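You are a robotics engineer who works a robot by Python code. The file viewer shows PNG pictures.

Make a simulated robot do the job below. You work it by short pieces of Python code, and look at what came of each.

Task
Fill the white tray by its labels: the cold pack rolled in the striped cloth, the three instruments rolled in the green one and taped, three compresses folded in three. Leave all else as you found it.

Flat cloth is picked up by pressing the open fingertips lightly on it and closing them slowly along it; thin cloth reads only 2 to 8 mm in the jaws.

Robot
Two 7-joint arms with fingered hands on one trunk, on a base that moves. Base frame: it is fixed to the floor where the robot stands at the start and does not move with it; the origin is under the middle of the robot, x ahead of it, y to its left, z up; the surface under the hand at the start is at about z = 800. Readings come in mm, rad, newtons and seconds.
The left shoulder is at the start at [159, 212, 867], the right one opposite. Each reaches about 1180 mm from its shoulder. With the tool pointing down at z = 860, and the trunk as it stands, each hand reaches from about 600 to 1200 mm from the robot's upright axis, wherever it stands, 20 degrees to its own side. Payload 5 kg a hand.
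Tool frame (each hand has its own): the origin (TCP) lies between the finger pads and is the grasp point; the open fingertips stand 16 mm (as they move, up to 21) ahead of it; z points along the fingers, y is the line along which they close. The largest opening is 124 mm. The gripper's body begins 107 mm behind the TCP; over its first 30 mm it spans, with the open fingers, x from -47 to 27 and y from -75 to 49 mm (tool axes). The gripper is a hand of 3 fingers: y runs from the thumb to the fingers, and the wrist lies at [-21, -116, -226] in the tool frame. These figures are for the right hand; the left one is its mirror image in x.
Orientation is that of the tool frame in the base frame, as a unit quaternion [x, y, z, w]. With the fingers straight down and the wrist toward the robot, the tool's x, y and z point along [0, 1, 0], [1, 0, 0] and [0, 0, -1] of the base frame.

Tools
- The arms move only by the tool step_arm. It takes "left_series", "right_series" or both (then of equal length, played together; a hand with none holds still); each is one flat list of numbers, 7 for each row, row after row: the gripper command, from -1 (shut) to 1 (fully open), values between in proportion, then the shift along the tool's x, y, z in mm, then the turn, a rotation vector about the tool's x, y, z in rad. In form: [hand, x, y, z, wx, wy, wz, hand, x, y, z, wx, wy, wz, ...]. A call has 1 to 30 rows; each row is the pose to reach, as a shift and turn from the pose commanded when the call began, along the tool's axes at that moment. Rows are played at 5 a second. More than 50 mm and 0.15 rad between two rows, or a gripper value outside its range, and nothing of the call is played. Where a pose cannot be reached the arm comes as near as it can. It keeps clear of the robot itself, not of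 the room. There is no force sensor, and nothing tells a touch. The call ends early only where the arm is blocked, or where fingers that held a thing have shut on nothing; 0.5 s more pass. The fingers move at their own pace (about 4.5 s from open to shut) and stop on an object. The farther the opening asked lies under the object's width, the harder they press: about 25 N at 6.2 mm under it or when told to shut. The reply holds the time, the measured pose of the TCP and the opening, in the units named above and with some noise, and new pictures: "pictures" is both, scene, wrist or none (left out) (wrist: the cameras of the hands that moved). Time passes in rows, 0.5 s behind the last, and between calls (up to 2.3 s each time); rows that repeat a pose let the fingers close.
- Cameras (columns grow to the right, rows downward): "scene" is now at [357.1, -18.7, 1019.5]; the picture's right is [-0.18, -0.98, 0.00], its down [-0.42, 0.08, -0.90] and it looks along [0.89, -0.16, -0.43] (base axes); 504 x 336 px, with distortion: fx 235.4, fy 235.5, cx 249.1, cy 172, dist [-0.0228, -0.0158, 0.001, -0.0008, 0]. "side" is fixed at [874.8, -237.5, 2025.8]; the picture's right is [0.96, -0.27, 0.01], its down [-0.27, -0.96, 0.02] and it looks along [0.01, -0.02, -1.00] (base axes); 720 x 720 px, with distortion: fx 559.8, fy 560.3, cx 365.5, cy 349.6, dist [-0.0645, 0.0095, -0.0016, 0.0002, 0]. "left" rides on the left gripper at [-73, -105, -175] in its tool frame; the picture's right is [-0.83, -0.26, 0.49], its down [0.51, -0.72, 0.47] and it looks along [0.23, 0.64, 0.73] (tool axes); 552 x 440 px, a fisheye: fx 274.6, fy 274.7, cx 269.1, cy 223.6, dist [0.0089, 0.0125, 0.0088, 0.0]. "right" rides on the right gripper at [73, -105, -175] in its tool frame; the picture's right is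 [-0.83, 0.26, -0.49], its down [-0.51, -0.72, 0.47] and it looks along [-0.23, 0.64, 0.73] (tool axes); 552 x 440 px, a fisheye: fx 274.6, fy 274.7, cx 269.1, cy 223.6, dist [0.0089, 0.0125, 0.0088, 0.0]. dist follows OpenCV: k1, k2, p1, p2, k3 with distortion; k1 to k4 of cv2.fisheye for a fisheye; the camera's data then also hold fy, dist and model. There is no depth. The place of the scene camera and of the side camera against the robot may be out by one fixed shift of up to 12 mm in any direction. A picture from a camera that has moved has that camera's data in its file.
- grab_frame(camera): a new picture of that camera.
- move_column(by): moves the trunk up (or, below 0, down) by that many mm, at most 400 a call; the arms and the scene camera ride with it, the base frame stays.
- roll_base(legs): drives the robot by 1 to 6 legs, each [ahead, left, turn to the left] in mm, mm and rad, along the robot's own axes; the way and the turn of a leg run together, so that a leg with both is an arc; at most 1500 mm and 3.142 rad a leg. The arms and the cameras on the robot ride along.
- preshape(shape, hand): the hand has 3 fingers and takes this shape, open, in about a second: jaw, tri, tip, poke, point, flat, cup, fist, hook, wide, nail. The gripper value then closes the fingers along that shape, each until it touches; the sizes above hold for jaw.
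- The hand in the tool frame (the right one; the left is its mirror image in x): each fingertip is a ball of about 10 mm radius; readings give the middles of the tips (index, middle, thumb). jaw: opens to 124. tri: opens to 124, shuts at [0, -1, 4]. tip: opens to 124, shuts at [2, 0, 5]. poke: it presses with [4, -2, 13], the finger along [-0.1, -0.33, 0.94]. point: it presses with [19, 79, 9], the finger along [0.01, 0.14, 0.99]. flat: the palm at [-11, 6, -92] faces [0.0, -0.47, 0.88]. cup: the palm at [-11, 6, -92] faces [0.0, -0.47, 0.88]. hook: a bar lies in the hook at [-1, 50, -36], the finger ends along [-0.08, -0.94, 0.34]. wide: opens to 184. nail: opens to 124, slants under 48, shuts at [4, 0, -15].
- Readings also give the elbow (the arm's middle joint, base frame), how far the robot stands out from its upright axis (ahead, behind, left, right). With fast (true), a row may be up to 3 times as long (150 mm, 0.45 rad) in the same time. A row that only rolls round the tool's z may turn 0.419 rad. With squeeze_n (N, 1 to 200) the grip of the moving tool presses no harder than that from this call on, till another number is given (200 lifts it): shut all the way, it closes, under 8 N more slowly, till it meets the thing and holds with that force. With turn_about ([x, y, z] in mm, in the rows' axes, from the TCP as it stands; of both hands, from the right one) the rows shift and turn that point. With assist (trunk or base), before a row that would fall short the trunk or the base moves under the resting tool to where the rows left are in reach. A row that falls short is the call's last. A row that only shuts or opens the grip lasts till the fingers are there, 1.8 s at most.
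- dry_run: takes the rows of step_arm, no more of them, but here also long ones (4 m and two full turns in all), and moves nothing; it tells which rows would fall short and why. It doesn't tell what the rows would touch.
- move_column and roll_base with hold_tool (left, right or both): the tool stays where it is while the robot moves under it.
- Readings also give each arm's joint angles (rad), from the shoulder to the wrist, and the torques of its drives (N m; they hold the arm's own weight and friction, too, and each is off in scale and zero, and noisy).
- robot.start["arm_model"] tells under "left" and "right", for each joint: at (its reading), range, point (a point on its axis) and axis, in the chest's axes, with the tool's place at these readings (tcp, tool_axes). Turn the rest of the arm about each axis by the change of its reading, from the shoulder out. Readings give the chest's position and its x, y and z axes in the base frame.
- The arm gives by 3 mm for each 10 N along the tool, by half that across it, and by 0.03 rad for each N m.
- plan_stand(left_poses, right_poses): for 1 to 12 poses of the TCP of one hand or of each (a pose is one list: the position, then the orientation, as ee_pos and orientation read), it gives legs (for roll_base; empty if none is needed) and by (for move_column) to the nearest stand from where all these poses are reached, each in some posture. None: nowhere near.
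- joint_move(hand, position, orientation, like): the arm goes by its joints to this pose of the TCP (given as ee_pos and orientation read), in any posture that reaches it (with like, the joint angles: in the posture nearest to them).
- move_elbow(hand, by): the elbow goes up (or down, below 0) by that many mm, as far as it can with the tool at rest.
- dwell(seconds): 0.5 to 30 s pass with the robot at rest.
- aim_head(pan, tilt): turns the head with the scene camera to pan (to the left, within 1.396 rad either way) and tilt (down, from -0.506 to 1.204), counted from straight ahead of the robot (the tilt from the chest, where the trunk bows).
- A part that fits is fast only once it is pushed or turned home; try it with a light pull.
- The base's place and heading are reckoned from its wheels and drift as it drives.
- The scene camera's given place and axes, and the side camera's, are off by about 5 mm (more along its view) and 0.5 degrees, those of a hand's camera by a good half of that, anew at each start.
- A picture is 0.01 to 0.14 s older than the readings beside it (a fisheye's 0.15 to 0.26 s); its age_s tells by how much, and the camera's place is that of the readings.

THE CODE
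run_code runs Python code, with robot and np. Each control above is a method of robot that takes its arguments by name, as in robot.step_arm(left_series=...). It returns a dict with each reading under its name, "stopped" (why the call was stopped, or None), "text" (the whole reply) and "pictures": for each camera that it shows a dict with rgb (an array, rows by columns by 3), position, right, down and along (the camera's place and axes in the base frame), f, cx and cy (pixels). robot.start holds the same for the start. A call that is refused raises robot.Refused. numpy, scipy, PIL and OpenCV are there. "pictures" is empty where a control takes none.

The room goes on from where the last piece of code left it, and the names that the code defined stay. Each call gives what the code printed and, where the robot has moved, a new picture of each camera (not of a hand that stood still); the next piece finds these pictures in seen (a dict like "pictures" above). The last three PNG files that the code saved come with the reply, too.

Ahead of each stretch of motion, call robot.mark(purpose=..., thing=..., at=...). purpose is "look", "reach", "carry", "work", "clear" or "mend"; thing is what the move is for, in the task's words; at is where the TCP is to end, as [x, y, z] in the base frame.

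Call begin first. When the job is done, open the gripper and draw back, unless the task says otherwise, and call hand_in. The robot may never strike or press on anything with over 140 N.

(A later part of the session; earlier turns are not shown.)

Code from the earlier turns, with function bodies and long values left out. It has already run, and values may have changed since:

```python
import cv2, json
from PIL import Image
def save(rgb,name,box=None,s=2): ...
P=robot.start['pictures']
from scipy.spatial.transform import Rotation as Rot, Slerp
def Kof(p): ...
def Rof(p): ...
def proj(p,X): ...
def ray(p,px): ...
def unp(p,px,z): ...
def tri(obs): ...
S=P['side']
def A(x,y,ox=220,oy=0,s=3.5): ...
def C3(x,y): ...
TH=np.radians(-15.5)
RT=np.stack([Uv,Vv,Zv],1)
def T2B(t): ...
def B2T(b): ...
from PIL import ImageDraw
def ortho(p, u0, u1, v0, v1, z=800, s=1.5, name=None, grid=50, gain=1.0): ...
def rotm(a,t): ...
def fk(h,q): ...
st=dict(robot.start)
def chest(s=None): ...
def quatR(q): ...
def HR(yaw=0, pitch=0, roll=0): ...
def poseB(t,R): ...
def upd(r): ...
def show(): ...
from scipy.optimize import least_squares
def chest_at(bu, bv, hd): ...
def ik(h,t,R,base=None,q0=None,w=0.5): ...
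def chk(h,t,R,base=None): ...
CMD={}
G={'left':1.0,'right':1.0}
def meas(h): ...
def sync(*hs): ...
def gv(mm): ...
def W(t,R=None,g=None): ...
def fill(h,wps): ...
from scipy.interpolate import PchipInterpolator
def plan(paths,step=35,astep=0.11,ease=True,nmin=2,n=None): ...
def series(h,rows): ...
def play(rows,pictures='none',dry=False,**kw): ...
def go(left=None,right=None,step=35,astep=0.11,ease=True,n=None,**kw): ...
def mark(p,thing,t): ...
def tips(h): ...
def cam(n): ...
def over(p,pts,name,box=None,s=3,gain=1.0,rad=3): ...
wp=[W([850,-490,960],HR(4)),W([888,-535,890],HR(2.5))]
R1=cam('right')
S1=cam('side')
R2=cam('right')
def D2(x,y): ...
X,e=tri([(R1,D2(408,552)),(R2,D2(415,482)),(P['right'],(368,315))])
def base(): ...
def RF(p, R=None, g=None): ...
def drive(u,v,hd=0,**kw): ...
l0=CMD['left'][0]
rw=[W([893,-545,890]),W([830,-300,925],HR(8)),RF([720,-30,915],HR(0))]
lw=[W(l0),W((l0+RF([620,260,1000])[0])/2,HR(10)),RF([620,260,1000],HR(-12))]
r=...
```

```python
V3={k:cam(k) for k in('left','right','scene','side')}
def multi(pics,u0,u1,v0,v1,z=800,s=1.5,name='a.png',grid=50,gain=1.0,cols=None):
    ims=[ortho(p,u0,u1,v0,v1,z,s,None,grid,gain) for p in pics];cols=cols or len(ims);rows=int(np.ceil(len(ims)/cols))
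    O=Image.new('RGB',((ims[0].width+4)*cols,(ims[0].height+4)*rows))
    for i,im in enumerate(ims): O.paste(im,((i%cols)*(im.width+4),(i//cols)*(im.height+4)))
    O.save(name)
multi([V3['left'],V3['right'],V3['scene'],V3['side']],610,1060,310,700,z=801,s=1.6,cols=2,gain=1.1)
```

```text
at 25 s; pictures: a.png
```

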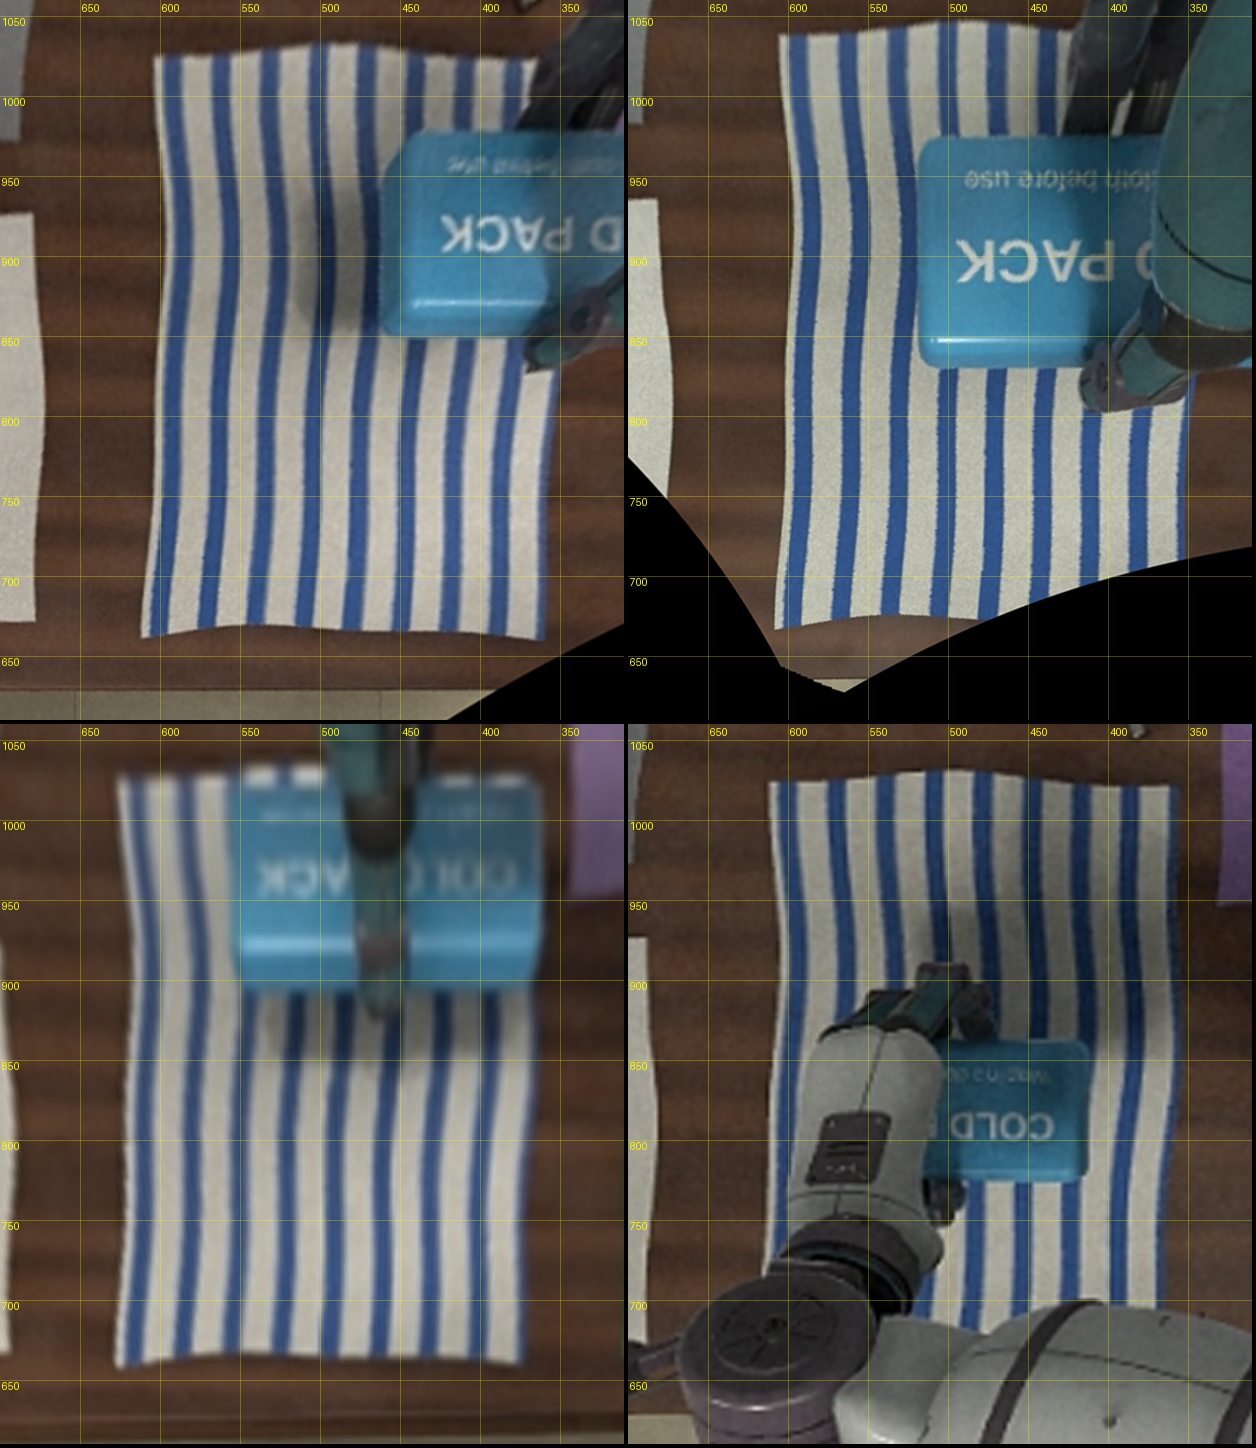

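```python
sync()
mark('carry','cold pack',[811,478,824])
l0=CMD['left'][0]
r=go(right=[W([813,476,860],HR(-1)),W([811,478,824])],left=[W([715,720,965],None,gv(90)),W([700,705,930],None,gv(60))],step=22);show();print(st['right_fingertips'],st['right_joint torques'])
R4=cam('right');L4=cam('left')
multi([L4,R4],610,1060,310,700,z=803,s=1.6,cols=2,gain=1.1)
```

```text
left T [699.5 704.5 930.3] open 63.1 z-ax [-0.0, -0.0, -1.0] y-ax [0.98, -0.21, -0.0] elbow [ 369.6 1133.1 1157.9] q [2.0, 1.26, -1.5, 2.39, 0.98, -1.2, 1.02]
right T [810.4 477.6 823.9] open 72.6 z-ax [0.0, -0.01, -1.0] y-ax [1.0, -0.01, 0.0] elbow [ 604.7   30.6 1118. ] q [1.99, 0.58, -1.71, 2.01, -2.42, 1.4, -1.58]
t 26.5 base [109.8 476.3] -0.3 chest [ 173.8  476.4 1186.5] stopped None
[[8.4, 43.0, 5.7], [-16.1, 42.5, 5.4], [-0.5, -51.8, 3.8]] [38.95, 2.31, 20.45, 2.05, -1.39, -0.48, -0.24]
at 26 s; pictures: scene, right, left, side, a.png
```

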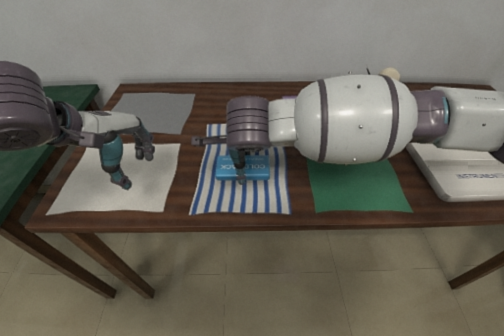

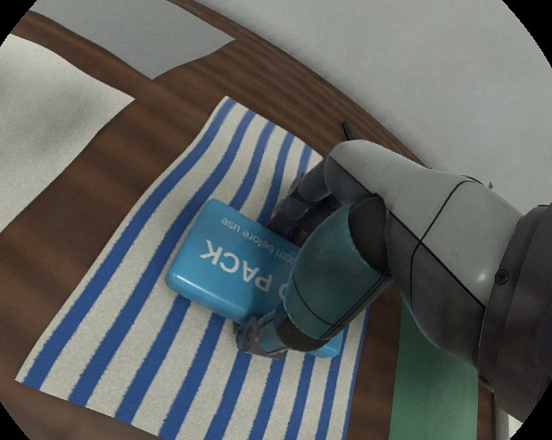

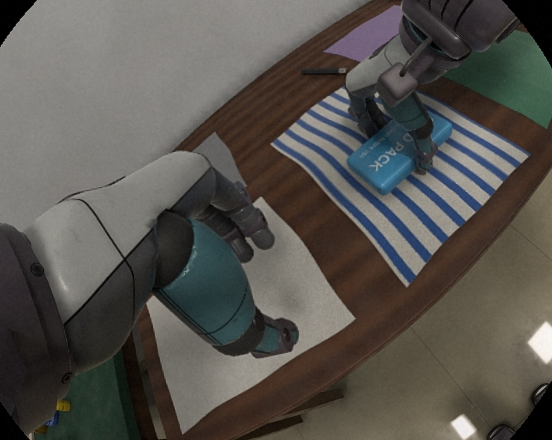

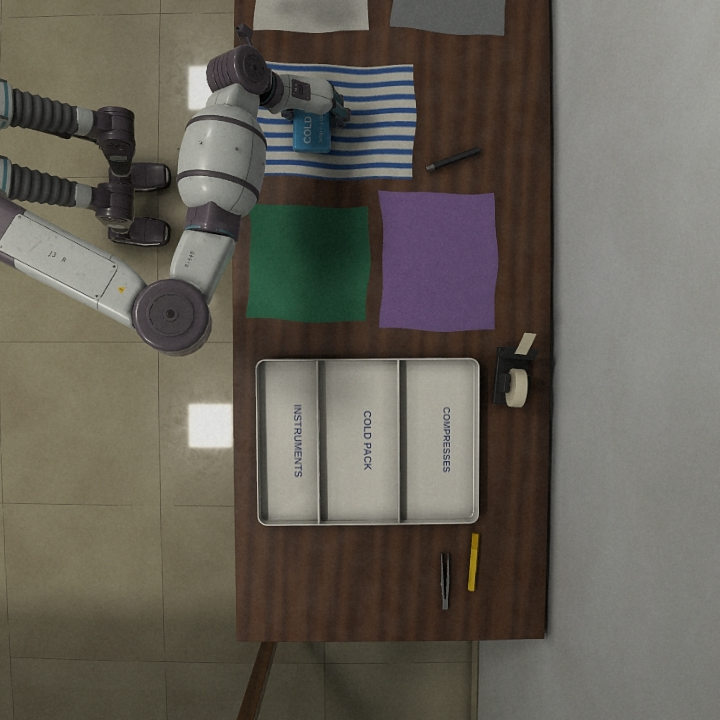

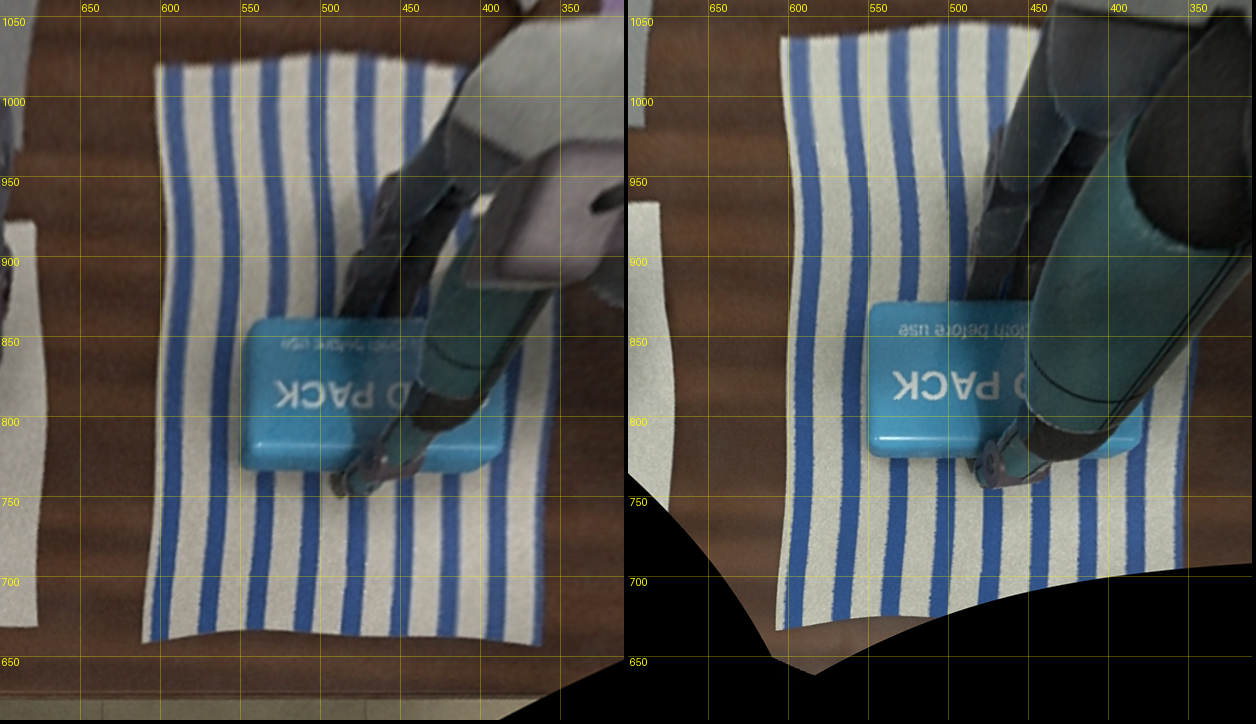

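```python
mark('clear','cold pack',[806,478,870])
r=go(right=[W([809,478,824],None,gv(92))],n=1);show()
sync('left')
mark('reach','striped cloth, near edge',[705,393,835])
rw=[W([808,476,862],None,gv(88)),W([745,415,868],HR(8),gv(55)),W([705,393,835],HR(12),gv(36))]
lw=[W([700,695,922],None,gv(52)),W([700,610,875],None,gv(42)),W([701,561,835],HR(-12),gv(36))]
go(right=rw,left=lw,dry=True)
r=go(right=rw,left=lw,step=22);show();print(st['right_fingertips'],st['left_fingertips'])
R5=cam('right');L5=cam('left')
def foot(h,z=803):
    t=tips(h);f=t.copy();f[:,2]=z;return np.r_[t,f]
over(R5,foot('right'),'a.png',box=(100,180,400,440),s=4);over(L5,foot('left'),'b.png',box=(152,180,452,440),s=4)
multi([L5,R5],610,900,310,700,z=803,s=1.6,cols=2,gain=1.1,name='c.png')
```

```text
left T [699.7 704.7 930.6] open 59.3 z-ax [-0.0, -0.0, -1.0] y-ax [0.98, -0.21, -0.0] elbow [ 369.6 1133.1 1157.9] q [2.0, 1.26, -1.5, 2.39, 0.98, -1.2, 1.02]
right T [808.7 477.8 823.9] open 76.4 z-ax [0.01, -0.0, -1.0] y-ax [1.0, -0.01, 0.01] elbow [ 605.1   29.8 1116.8] q [1.99, 0.58, -1.71, 2.02, -2.42, 1.4, -1.57]
t 27.2 base [109.8 476.3] -0.3 chest [ 173.6  476.5 1186.6] stopped None
dry 8 every row is in reach
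left fingertips at the last pose, as now bent (base frame): [[857.0, 328.0, 830.0], [868.0, 348.0, 830.0], [789.0, 372.0, 831.0]]
right fingertips at the last pose, as now bent (base frame): [[832.0, 195.0, 830.0], [831.0, 171.0, 830.0], [727.0, 194.0, 832.0]]
left T [701.  560.8 834.7] open 36.5 z-ax [0.0, -0.0, -1.0] y-ax [0.98, -0.21, 0.0] elbow [ 507.4 1040.5 1097.2] q [1.88, 0.9, -1.62, 2.34, 0.67, -1.33, 1.35]
right T [705.  392.4 835.6] open 39.1 z-ax [0.0, -0.0, -1.0] y-ax [0.98, 0.21, 0.0] elbow [ 519.1  -82.4 1129.9] q [2.0, 0.88, -1.74, 2.33, -2.46, 1.28, -1.74]
t 30.2 base [109.8 476.3] -0.3 chest [ 173.7  476.3 1186. ] stopped None
[[8.2, 27.3, 5.1], [-14.5, 28.3, 5.0], [0.4, -29.5, 2.2]] [[-8.1, 27.0, 4.9], [14.6, 28.9, 5.2], [-0.5, -26.8, 3.2]]
at 30 s; pictures: scene, right, left, side, a.png, b.png, c.png
```

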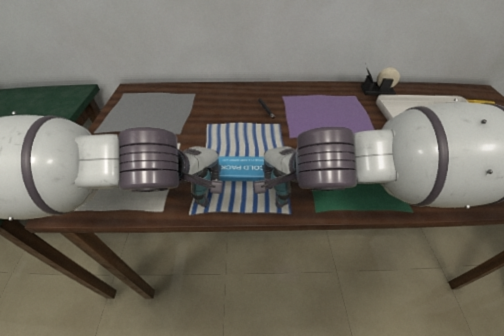

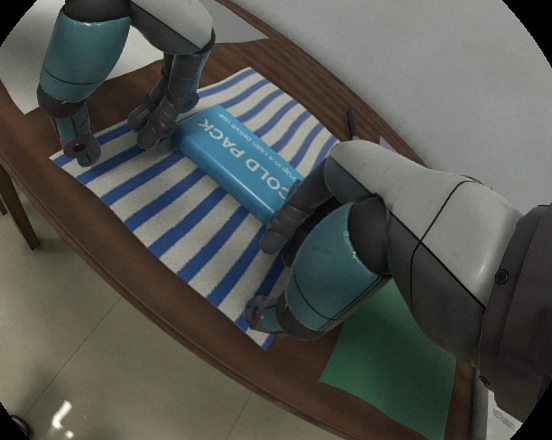

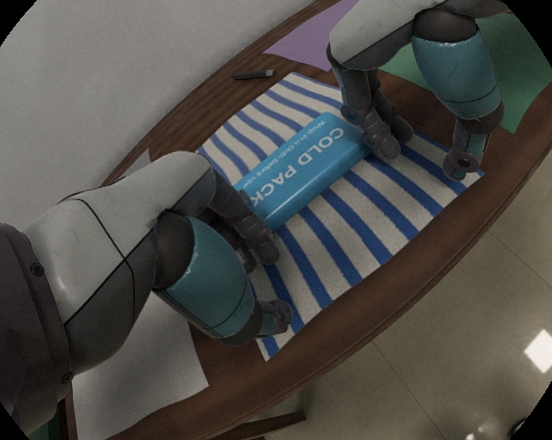

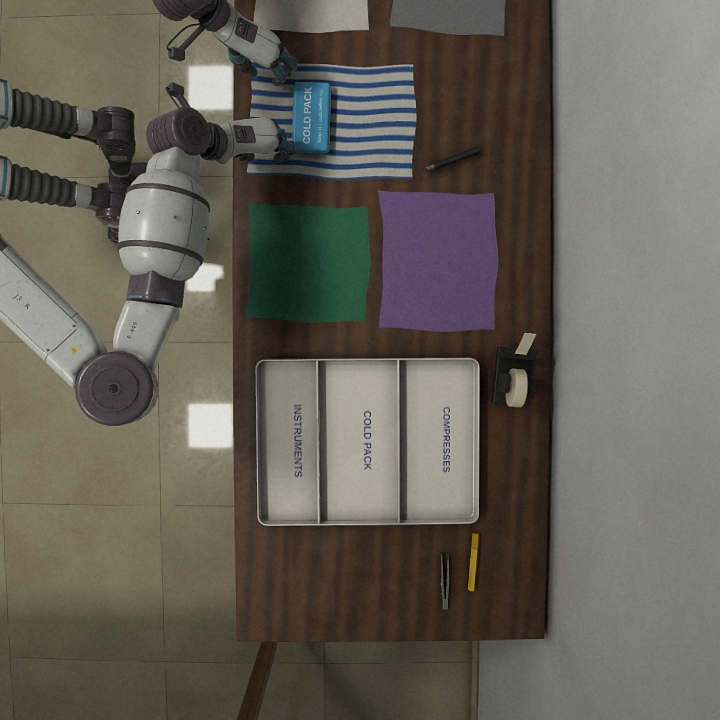

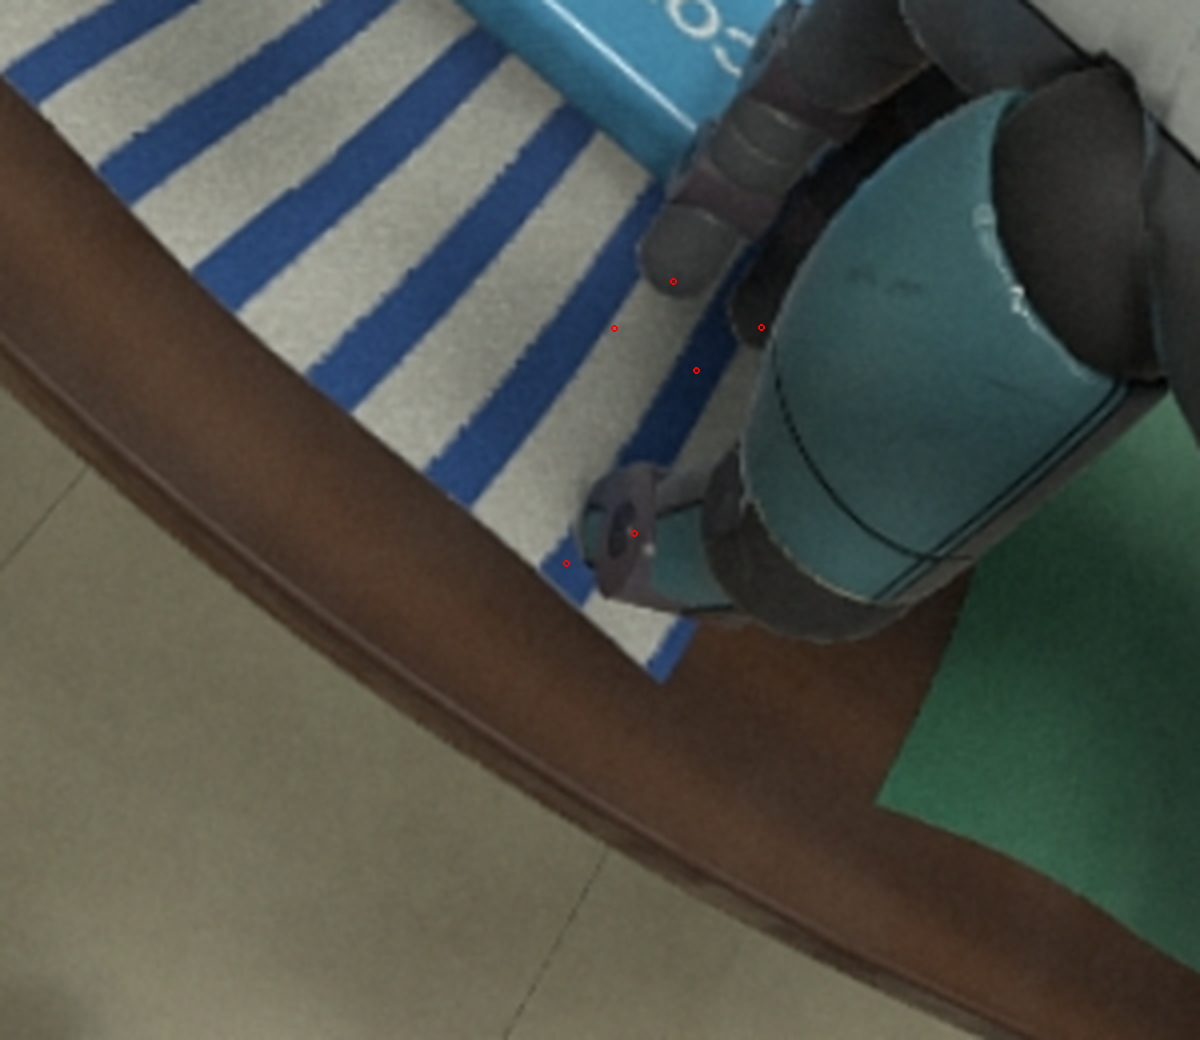

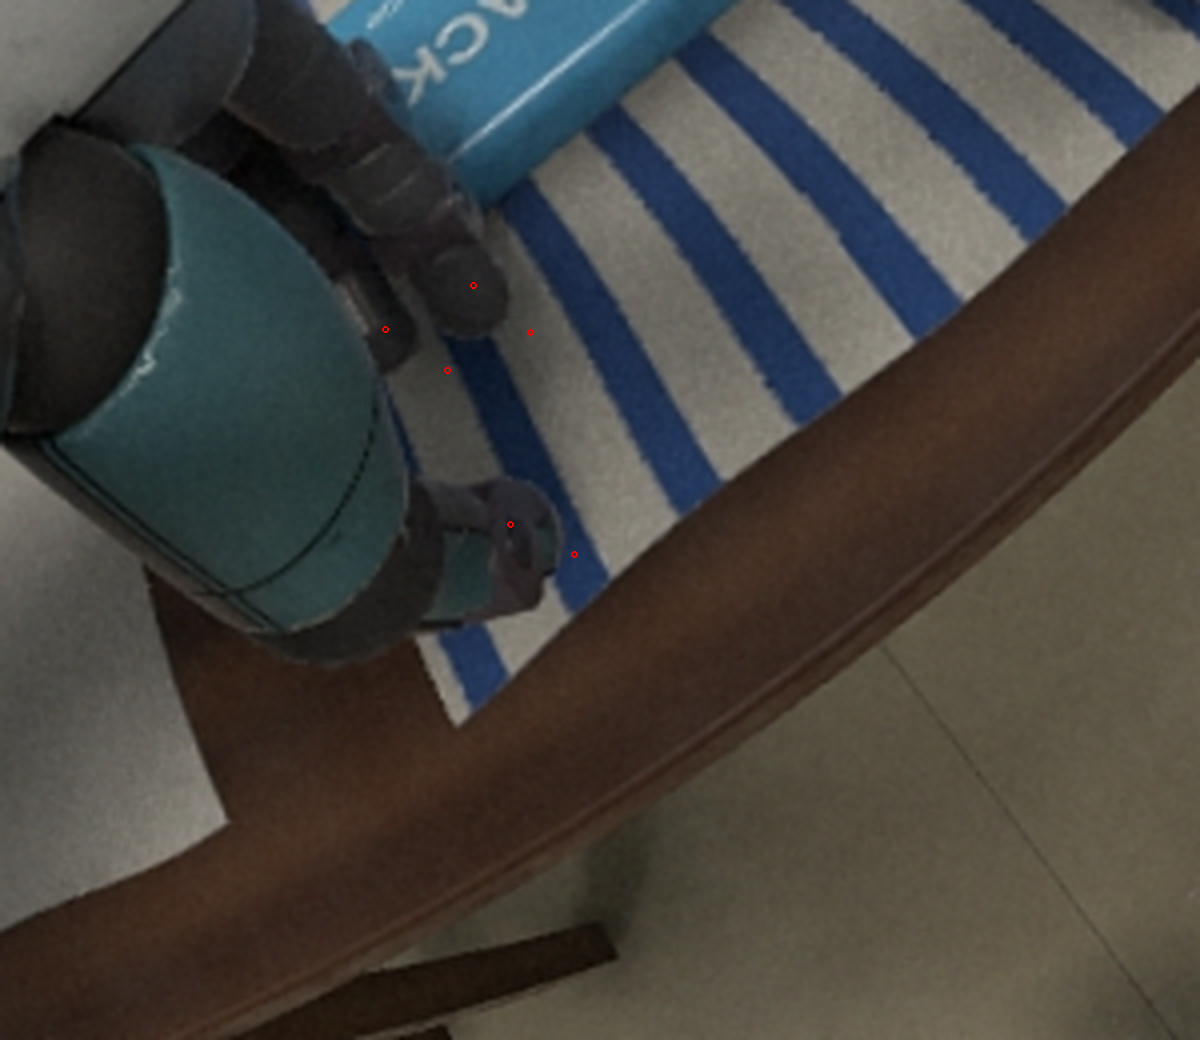

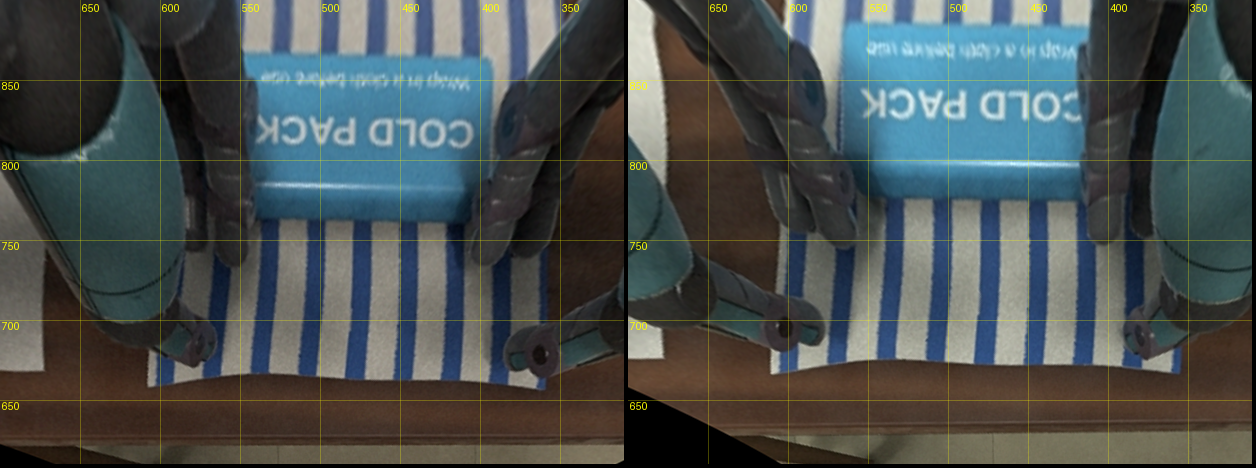

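```python
# landmarks (side-map, table frame): cloth corners, table corners
LM={'g0':(662,304),'g1':(924,297),'g2':(919,47),'g3':(657,54),'p0':(947,331),'p1':(1202,328),'p2':(1203,29),'p3':(950,32),
's0':(660,622),'s1':(1024,612),'s2':(1021,357),'s3':(659,366),'w2':(926,689),'w3':(671,689),'y2':(1226,680),'y3':(973,699),
't_cmp':(1097,-165),'t_cmp2':(1097,-265),'t_cp':(923,-175),'t_cp2':(923,-260),'t_in':(770,-160),'t_in2':(770,-275)}
def oarr(p,c,hw,z=801,s=2): return np.array(ortho(p,c[0]-hw,c[0]+hw,c[1]-hw,c[1]+hw,z,s,None,0)).astype(np.float32)
def match(p,c,ref=None,hw=22,sr=22,z=801,s=2):
    t=oarr(ref or S,c,hw,z,s);im=oarr(p,c,hw+sr,z,s)
    im=cv2.GaussianBlur(im,(0,0),2);t=cv2.GaussianBlur(t,(0,0),1)
    m=cv2.matchTemplate(im,t,cv2.TM_CCOEFF_NORMED);_,mx,_,(x,y)=cv2.minMaxLoc(m)
    if 0<x<m.shape[1]-1 and 0<y<m.shape[0]-1:
        x2=x+0.5*(m[y,x-1]-m[y,x+1])/(m[y,x-1]-2*m[y,x]+m[y,x+1]);y2=y+0.5*(m[y-1,x]-m[y+1,x])/(m[y-1,x]-2*m[y,x]+m[y+1,x])
        return mx,np.array([-(y2/s-sr),-(x2/s-sr)])
    return 0,np.zeros(2)
PICS=[('left',0,P['left']),('right',0,P['right']),('scene',0,P['scene']),('right',0,R1),('right',0,R2),('left',1,V3['left']),('right',1,V3['right']),('scene',1,V3['scene']),('left',1,L4),('right',1,R4),('left',1,L5),('right',1,R5)]
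OBS=[]
for i,(n,k,p) in enumerate(PICS):
    o=[]
    for name,c in LM.items():
        z=803 if name.startswith('t_') else 801
        px=proj(p,T2B([c[0],c[1],z]))[0]
        if not(8<px[0]<p['rgb'].shape[1]-8 and 8<px[1]<p['rgb'].shape[0]-8): continue
        mx,d=match(p,c,z=z)
        if mx>0.93:
            OBS.append((i,name,z,proj(p,T2B([c[0]+d[0],c[1]+d[1],z]))[0]));o.append('%s(%.0f,%.0f)'%(name,d[0],d[1]))
    print(i,n,' '.join(o))
over(R5,np.r_[tips('right'),tips('left')],'a.png',box=(30,90,330,350),s=4,gain=1.6);over(L5,np.r_[tips('right'),tips('left')],'b.png',box=(222,90,522,350),s=4,gain=1.6)
T5={h:tips(h) for h in('left','right')}
```

```text
0 left g0(3,-12) g1(2,-11) g2(2,-10) p0(2,-11) p1(4,-10) p2(5,-11) p3(2,-10) s0(4,-14) s2(4,-12) w3(4,-15)
1 right p0(17,8) p3(17,-2) w2(18,20) t_in(13,-9)
2 scene s2(-1,7) w2(-8,3)
3 right t_cp2(8,-19)
4 right t_cp2(7,-11)
5 left p1(3,-7) p3(2,-5) s0(1,-10) s1(1,-8) w2(0,-9) w3(1,-10) y2(3,-8) y3(-1,-9)
6 right s1(14,-6) w2(9,-7) y3(10,-6)
7 scene p3(9,10) s0(-2,6) w2(-1,11) w3(-4,6) y2(3,18) y3(-2,12)
8 left p1(0,-8) s0(-1,-10) s1(-2,-9) w3(-2,-11) y2(0,-10)
9 right s1(16,-7) w2(10,-7) y3(11,-5)
10 left p1(6,-9) s0(-2,-13) s2(1,-11) w3(-2,-14) y2(3,-10)
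11 right w3(5,-8)
at 30 s; pictures: a.png, b.png
```

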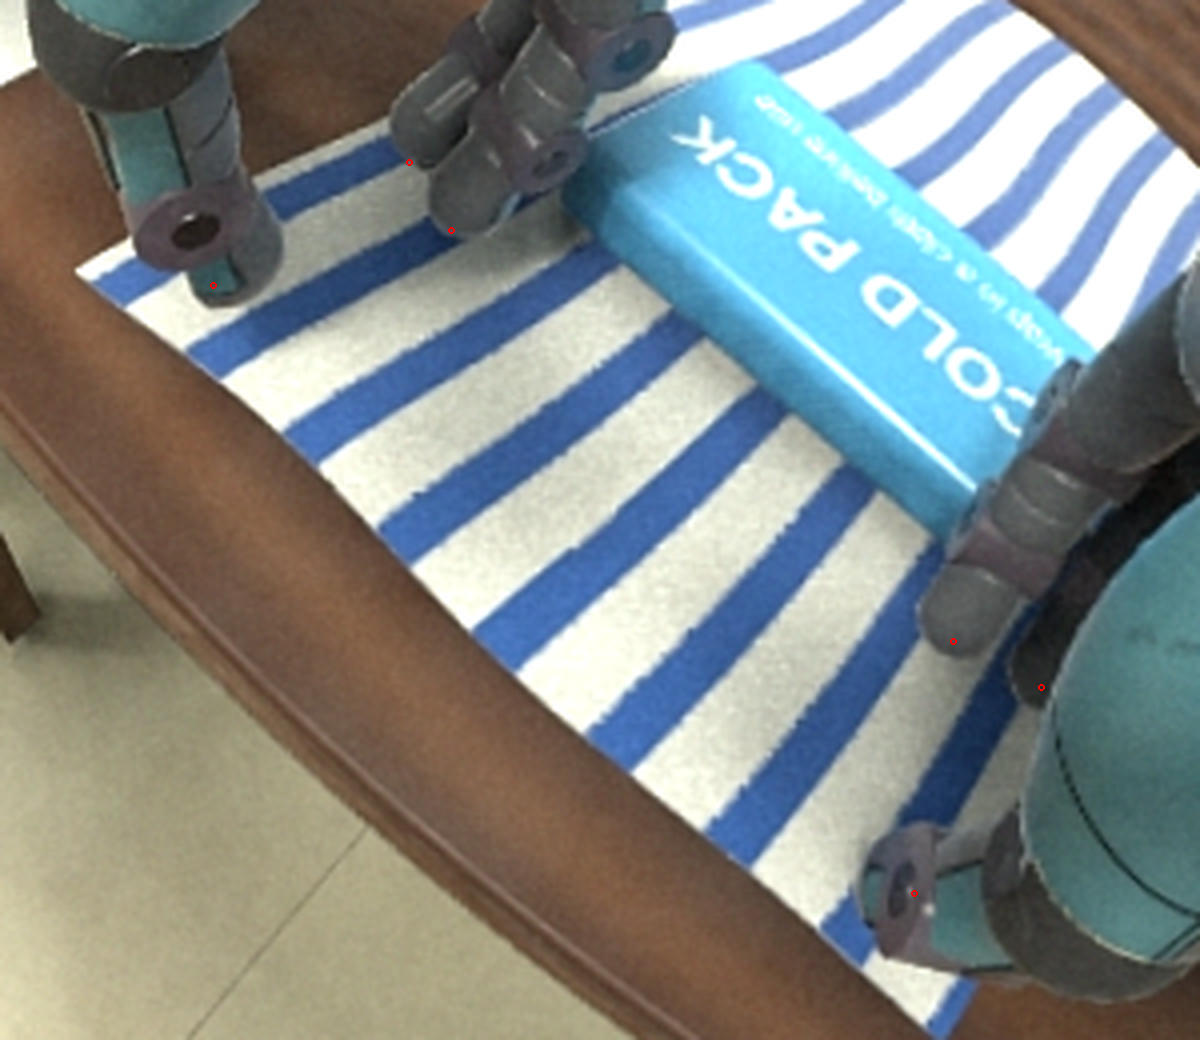

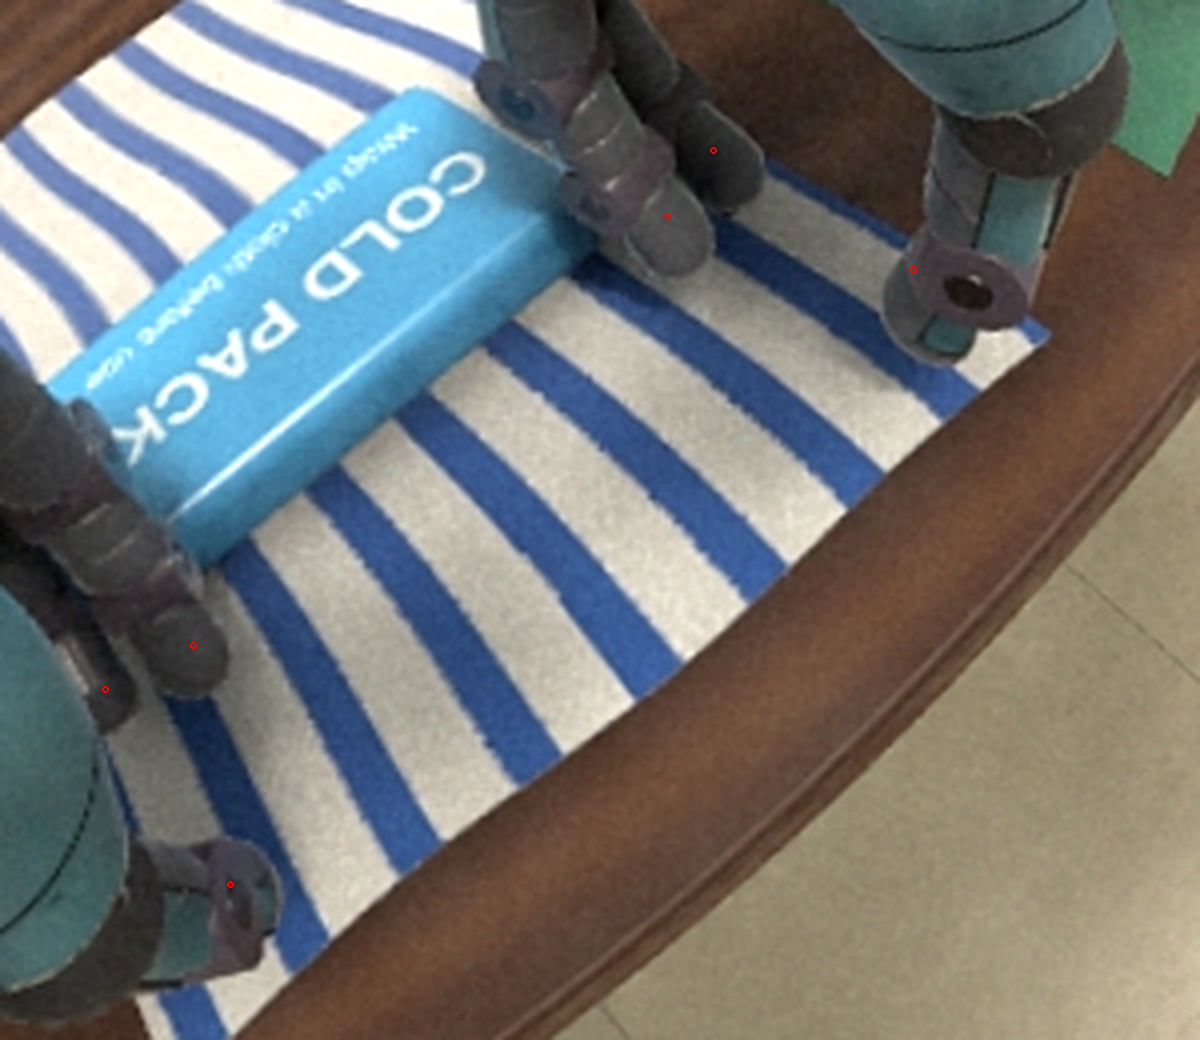

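```python
def c4(x,y,ox,oy,s=4): return np.array([(x+.5)/s-.5+ox,(y+.5)/s-.5+oy])
TIPOBS=[(11,'right',T5['right'][0],c4(962,612,30,90)),(11,'right',T5['right'][1],c4(1052,668,30,90)),(11,'left',T5['left'][0],c4(467,198,30,90)),(11,'left',T5['left'][1],c4(428,130,30,90)),(11,'left',T5['left'][2],c4(238,262,30,90)),
(10,'left',T5['left'][0],c4(186,653,222,90)),(10,'left',T5['left'][1],c4(93,688,222,90)),(10,'right',T5['right'][0],c4(676,238,222,90)),(10,'right',T5['right'][1],c4(727,173,222,90)),(10,'right',T5['right'][2],c4(928,318,222,90))]
def adj(p,x,off=np.zeros(3)):
    R=Rof(p);q=dict(p);q['position']=np.array(p['position'])+R.T@x[:3]+off;Rn=Rot.from_rotvec(x[3:6]).as_matrix()@R;q['right'],q['down'],q['along']=Rn;return q
# extra matches with a looser threshold for the right camera
OBS=[]
for i,(n,k,p) in enumerate(PICS):
    for name,c in LM.items():
        z=803 if name.startswith('t_') else 801
        px=proj(p,T2B([c[0],c[1],z]))[0]
        if not(8<px[0]<p['rgb'].shape[1]-8 and 8<px[1]<p['rgb'].shape[0]-8): continue
        mx,d=match(p,c,z=z,hw=18,sr=30)
        if mx>(0.8 if name.startswith('t_') else 0.88): OBS.append((i,name,z,proj(p,T2B([c[0]+d[0],c[1]+d[1],z]))[0]))
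SP={n:proj(S,T2B([c[0],c[1],803 if n.startswith('t_') else 801]))[0] for n,c in LM.items()}
idx={'left':0,'right':6,'scene':12,'side':18}
sig=np.r_[[3]*3,[.006]*3,[3]*3,[.006]*3,[8]*3,[.009]*3,[8]*3,[.009]*3,[2.5]*6,[5,5,.006],[3]]
def res(x,full=False):
    o=[];Sa=adj(S,x[18:24]);offs={'left':T2B(x[24:27]),'right':T2B(x[27:30]),'scene':np.zeros(3)}
    for i,name,z,px in OBS:
        n,k,p=PICS[i];X=unp(Sa,SP[name],z+x[33])[0]
        if k==1: c=T2B([110,476,0]);X=rotm([0,0,1],x[32])@(X-c)+c+T2B([x[30],x[31],0])
        o.append((proj(adj(p,x[idx[n]:idx[n]+6],offs[n]),X)[0]-px)/1.0)
    for i,h,t,px in TIPOBS:
        n,k,p=PICS[i];o.append((proj(adj(p,x[idx[n]:idx[n]+6],offs[n]),T2B(t)+offs[h])[0]-px)/1.0)
    if full: return np.array(o)
    return np.r_[np.ravel(o),x/sig]
s=least_squares(res,np.zeros(34),x_scale=sig,loss='soft_l1');XC=s.x
e=res(XC,True);print(len(OBS),np.median(np.linalg.norm(e,axis=1)));print(np.linalg.norm(e,axis=1))
for n,i in idx.items(): print(n,XC[i:i+3],np.degrees(XC[i+3:i+6]).round(2).tolist())
print('arm offs',XC[24:30],'drift',XC[30:32],np.degrees(XC[32]),'table dz',XC[33])
```

```text
75 0.5309179854674018
[0.3 0.3 0.3 0.5 0.4 0.4 0.4 0.2 0.3 0.3 1.  0.4 0.6 0.6 1.  1.2 0.6 0.9 0.7 0.9 1.4 0.5 0.2 0.3 0.2 0.7 0.4 4.5 4.  3.3 3.8 0.8 0.7 1.4 0.6 0.8 0.3
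 0.4 0.8 0.4 0.2 0.2 0.  0.3 0.4 0.2 0.5 0.9 0.2 0.3 0.1 0.2 0.3 0.1 0.4 0.1 0.3 0.5 1.2 0.5 0.9 0.8 1.2 0.5 0.1 0.1 0.5 0.8 0.5 1.2 0.3 0.8 0.9 0.8
 0.7 2.4 1.  1.1 0.1 2.5 1.3 2.9 0.6 1.  5.6]
left [-0.5 -2.4 -1.5] [0.29, -0.29, -0.18]
right [-1.  -0.6 -0.1] [1.13, 0.12, -0.33]
scene [10.3 -1.1  2.1] [0.14, -0.76, -0.62]
side [-1.8  5.8 -6.7] [0.37, -0.25, -0.2]
arm offs [ 1.9  0.6  1.6 -2.8  0.5 -1. ] drift [-3.8 -1.2] 0.1681671315516793 table dz -1.158957277250012
at 30 s; pictures: none, as the robot has not moved
```

```python
OFF={'left':XC[24:27].copy(),'right':XC[27:30].copy(),'scene':np.zeros(3)}
DR=XC[30:33].copy();DC=np.array([110,476,0.])
def fix(n,p):
    if n=='side':
        q=adj(p,XC[18:24]);Rz=rotm([0,0,1],DR[2]);c=T2B(DC);q['position']=Rz@(q['position']-c)+c+T2B([DR[0],DR[1],0])
        for k in('right','down','along'): q[k]=Rz@q[k]
        return q
    return adj(p,XC[idx[n]:idx[n]+6],T2B(OFF[n]))
def cam(n): return fix(n,robot.grab_frame(camera=n)['pictures'][n])
def meas(h): return B2T(st[h+'_ee_pos'])+OFF[h],RT.T@quatR(st[h+'_orientation'])
def show(tq=False):
    for h in('left','right'):
        p,R=meas(h);print(h,p,'cmd-err',p-CMD[h][0],'open',st[h+'_opening'],'tips',np.round(st[h+'_fingertips'],1).tolist(),('tq '+str(st[h+'_joint torques'])) if tq else '')
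    print('t',st['t'],'base',np.round(base(),1),'stopped',st['stopped'])
def force(h,dt):
    _,_,pts,ax=fk(h,st[h+'_joint angles']);p,_,_,_=fk(h,st[h+'_joint angles']);c,Rc=chest();J=np.array([RT.T@Rc@np.cross(ax[i],p-pts[i]) for i in range(7)])/1000
    w=np.array([.3,.3,.5,.5,2,2,3]);return -np.linalg.lstsq(J*w[:,None],np.array(dt)*w,rcond=None)[0]
sync();show(True)
multi([fix('left',L5),fix('right',R5)],610,900,310,700,z=800,s=1.6,cols=2,gain=1.1,name='c.png')
print(tips('left'),tips('right'))
```

```text
left [702.9 561.5 836.3] cmd-err [0. 0. 0.] open 36.5 tips [[-8.1, 27.0, 4.9], [14.6, 28.9, 5.2], [-0.5, -26.8, 3.2]] tq [30.09, 1.86, 14.8, 4.03, -1.14, 0.54, -0.06]
right [702.2 392.9 834.6] cmd-err [0. 0. 0.] open 39.1 tips [[8.2, 27.3, 5.1], [-14.5, 28.3, 5.0], [0.4, -29.5, 2.2]] tq [29.35, 2.66, 16.4, 2.23, -1.08, -0.66, -0.24]
t 30.2 base [109.8 476.3  -0.3] stopped None
[[727.7 547.9 831.5]
 [734.2 569.7 831.2]
 [676.6 566.5 833.1]] [[727.2 406.5 829.6]
 [732.9 384.5 829.8]
 [673.2 387.2 832.4]]
at 30 s; pictures: c.png
```

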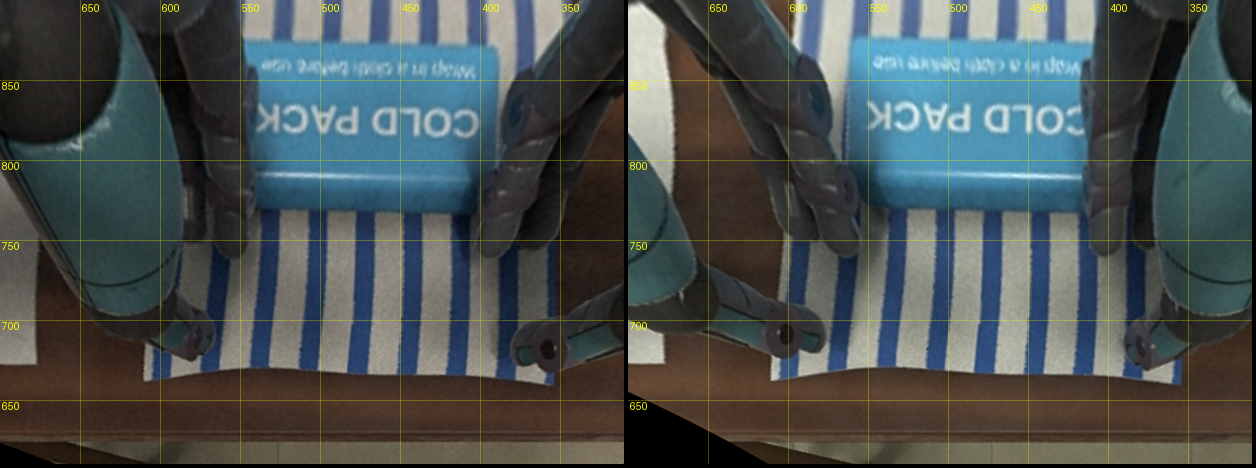

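```python
def RP(h,yaw=12,pitch=0,roll=0):
    s=1 if h=='right' else -1
    return rotm([0,1,0],-np.radians(pitch))@HR(s*yaw,0,s*roll)
mark('reach','striped cloth, near edge',[698,393,813])
t0={h:np.array(st[h+'_joint torques']) for h in('left','right')}
r=go(left=[W([701,561.5,816],RP('left',12,1.5))],right=[W([698,393,816],RP('right',12,1.5))],step=8);show(True)
t1={h:np.array(st[h+'_joint torques']) for h in('left','right')}
print([force(h,t1[h]-t0[h]) for h in t0])
r=go(left=[W([701,561.5,812])],right=[W([698,393,812])],step=8);show(True)
print([force(h,np.array(st[h+'_joint torques'])-t1[h]) for h in t0])
print(tips('left'),tips('right'))
```

```text
left [701.4 561.6 817.6] cmd-err [0.4 0.1 1.6] open 37.2 tips [[-8.1, 27.0, 4.9], [14.4, 28.0, 3.8], [-0.3, -28.2, 3.1]] tq [28.5, 3.63, 12.59, 4.13, -0.77, 0.3, -0.15]
right [697.5 393.3 816.5] cmd-err [-0.5  0.3  0.5] open 36.9 tips [[8.2, 27.3, 5.1], [-14.5, 28.3, 5.0], [0.2, -28.0, 2.4]] tq [27.84, 2.98, 15.34, 3.28, -0.66, -0.41, -0.28]
t 31.7 base [109.8 476.3  -0.3] stopped None
[array([ 0.7, -0.8,  2.8]), array([2.2, 1.2, 0.3])]
left [700.4 561.8 817.3] cmd-err [-0.6  0.3  5.3] open 36.5 tips [[-8.1, 27.0, 4.9], [14.4, 28.0, 3.8], [-0.3, -28.2, 3.1]] tq [24.09, 3.7, 9.08, 3.06, -0.11, -0.05, -0.29]
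right [697.  393.5 816.6] cmd-err [-1.   0.5  4.6] open 36.1 tips [[8.2, 27.3, 5.1], [-14.5, 28.3, 5.0], [-1.9, -27.6, 3.1]] tq [24.73, 2.94, 11.96, 2.09, -0.05, -0.31, -0.43]
t 32.6 base [109.8 476.3  -0.3] stopped None
[array([-0.4, -0.1,  7.6]), array([-0.9, -0.5,  7.5])]
[[725.2 548.3 812.8]
 [730.9 570.1 814.1]
 [672.8 567.4 813.7]] [[722.1 407.2 812. ]
 [727.8 385.2 812.2]
 [670.5 385.9 813.1]]
at 33 s; pictures: scene, right, left, side
```

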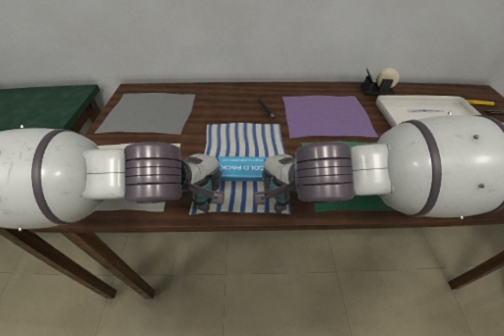

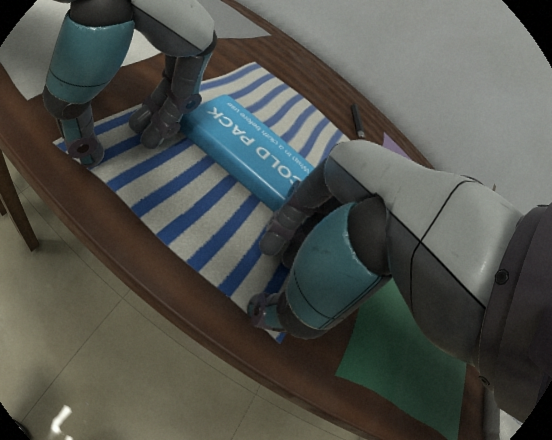

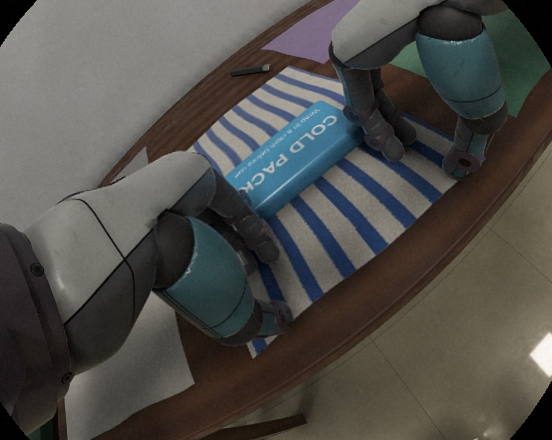

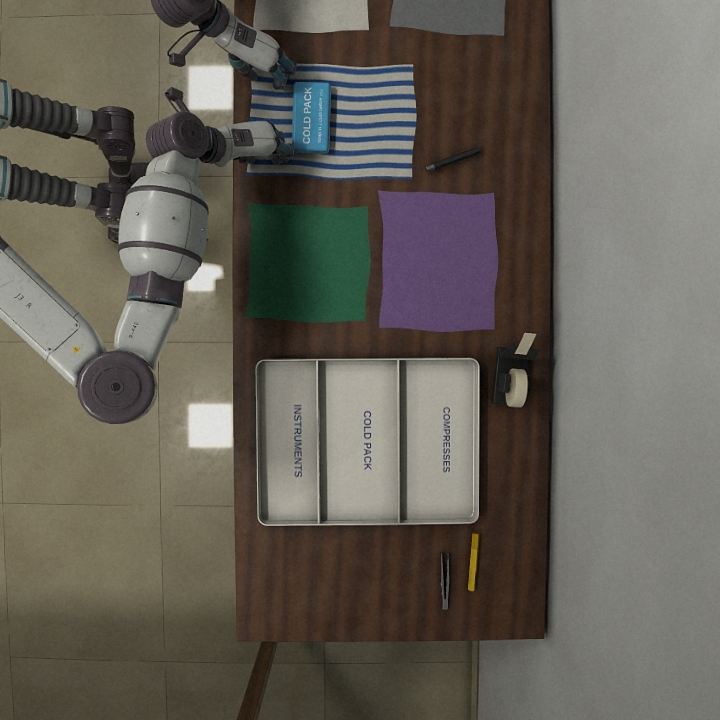

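```python
def pinch(hs,z,op,side=1,n=8,**kw):
    # side=+1: fingers stay, thumb sweeps; -1: thumb stays
    rows={}
    for h in hs:
        p,R=CMD[h];y=R[:,1].copy();y[2]=0;y/=np.linalg.norm(y);zz=z[h] if isinstance(z,dict) else z;rw=[]
        for i in range(1,n+1):
            f=i/n;q=p+y*side*(op-3)/2*f;q[2]=zz;rw.append((q,R,gv(op*(1-f))))
        rw+=[rw[-1]]*2;rows[h]=rw
    return play(rows,**kw)
mark('work','striped cloth, near edge',[714,396,815])
r=pinch(['left','right'],{'left':815,'right':814.3},36,1,squeeze_n=25);show(True)
def both(name='a.png',s=3,gain=1.3,boxL=(222,130,522,390),boxR=(30,130,330,390)):
    L=cam('left');R=cam('right');ims=[]
    for p,b in((L,boxL),(R,boxR)):
        im=Image.fromarray(np.clip(p['rgb']*gain,0,255).astype(np.uint8)).crop(b);ims.append(im.resize((int(im.width*s),int(im.height*s)),Image.LANCZOS))
    O=Image.new('RGB',(ims[0].width+ims[1].width,max(ims[0].height,ims[1].height)));O.paste(ims[0],(0,0));O.paste(ims[1],(ims[0].width,0));O.save(name);return L,R
_=both()
```

```text
left [717.2 558.7 815.9] cmd-err [0.  0.6 0.9] open 7.6 tips [[-8.7, 11.7, 3.0], [16.1, 8.7, 2.7], [-1.5, -2.5, -0.9]] tq [30.18, 2.99, 14.25, 4.87, -1.06, 0.38, -0.08]
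right [713.4 397.4 816.9] cmd-err [-0.8  1.   2.6] open 0.0 tips [[9.2, 7.9, 5.6], [-16.4, 5.9, 5.4], [0.1, -6.9, 4.6]] tq [27.82, 3.6, 14.34, 2.12, -0.41, -0.26, -0.39]
t 35.1 base [109.8 476.3  -0.3] stopped None
at 35 s; pictures: scene, right, left, side, a.png
```

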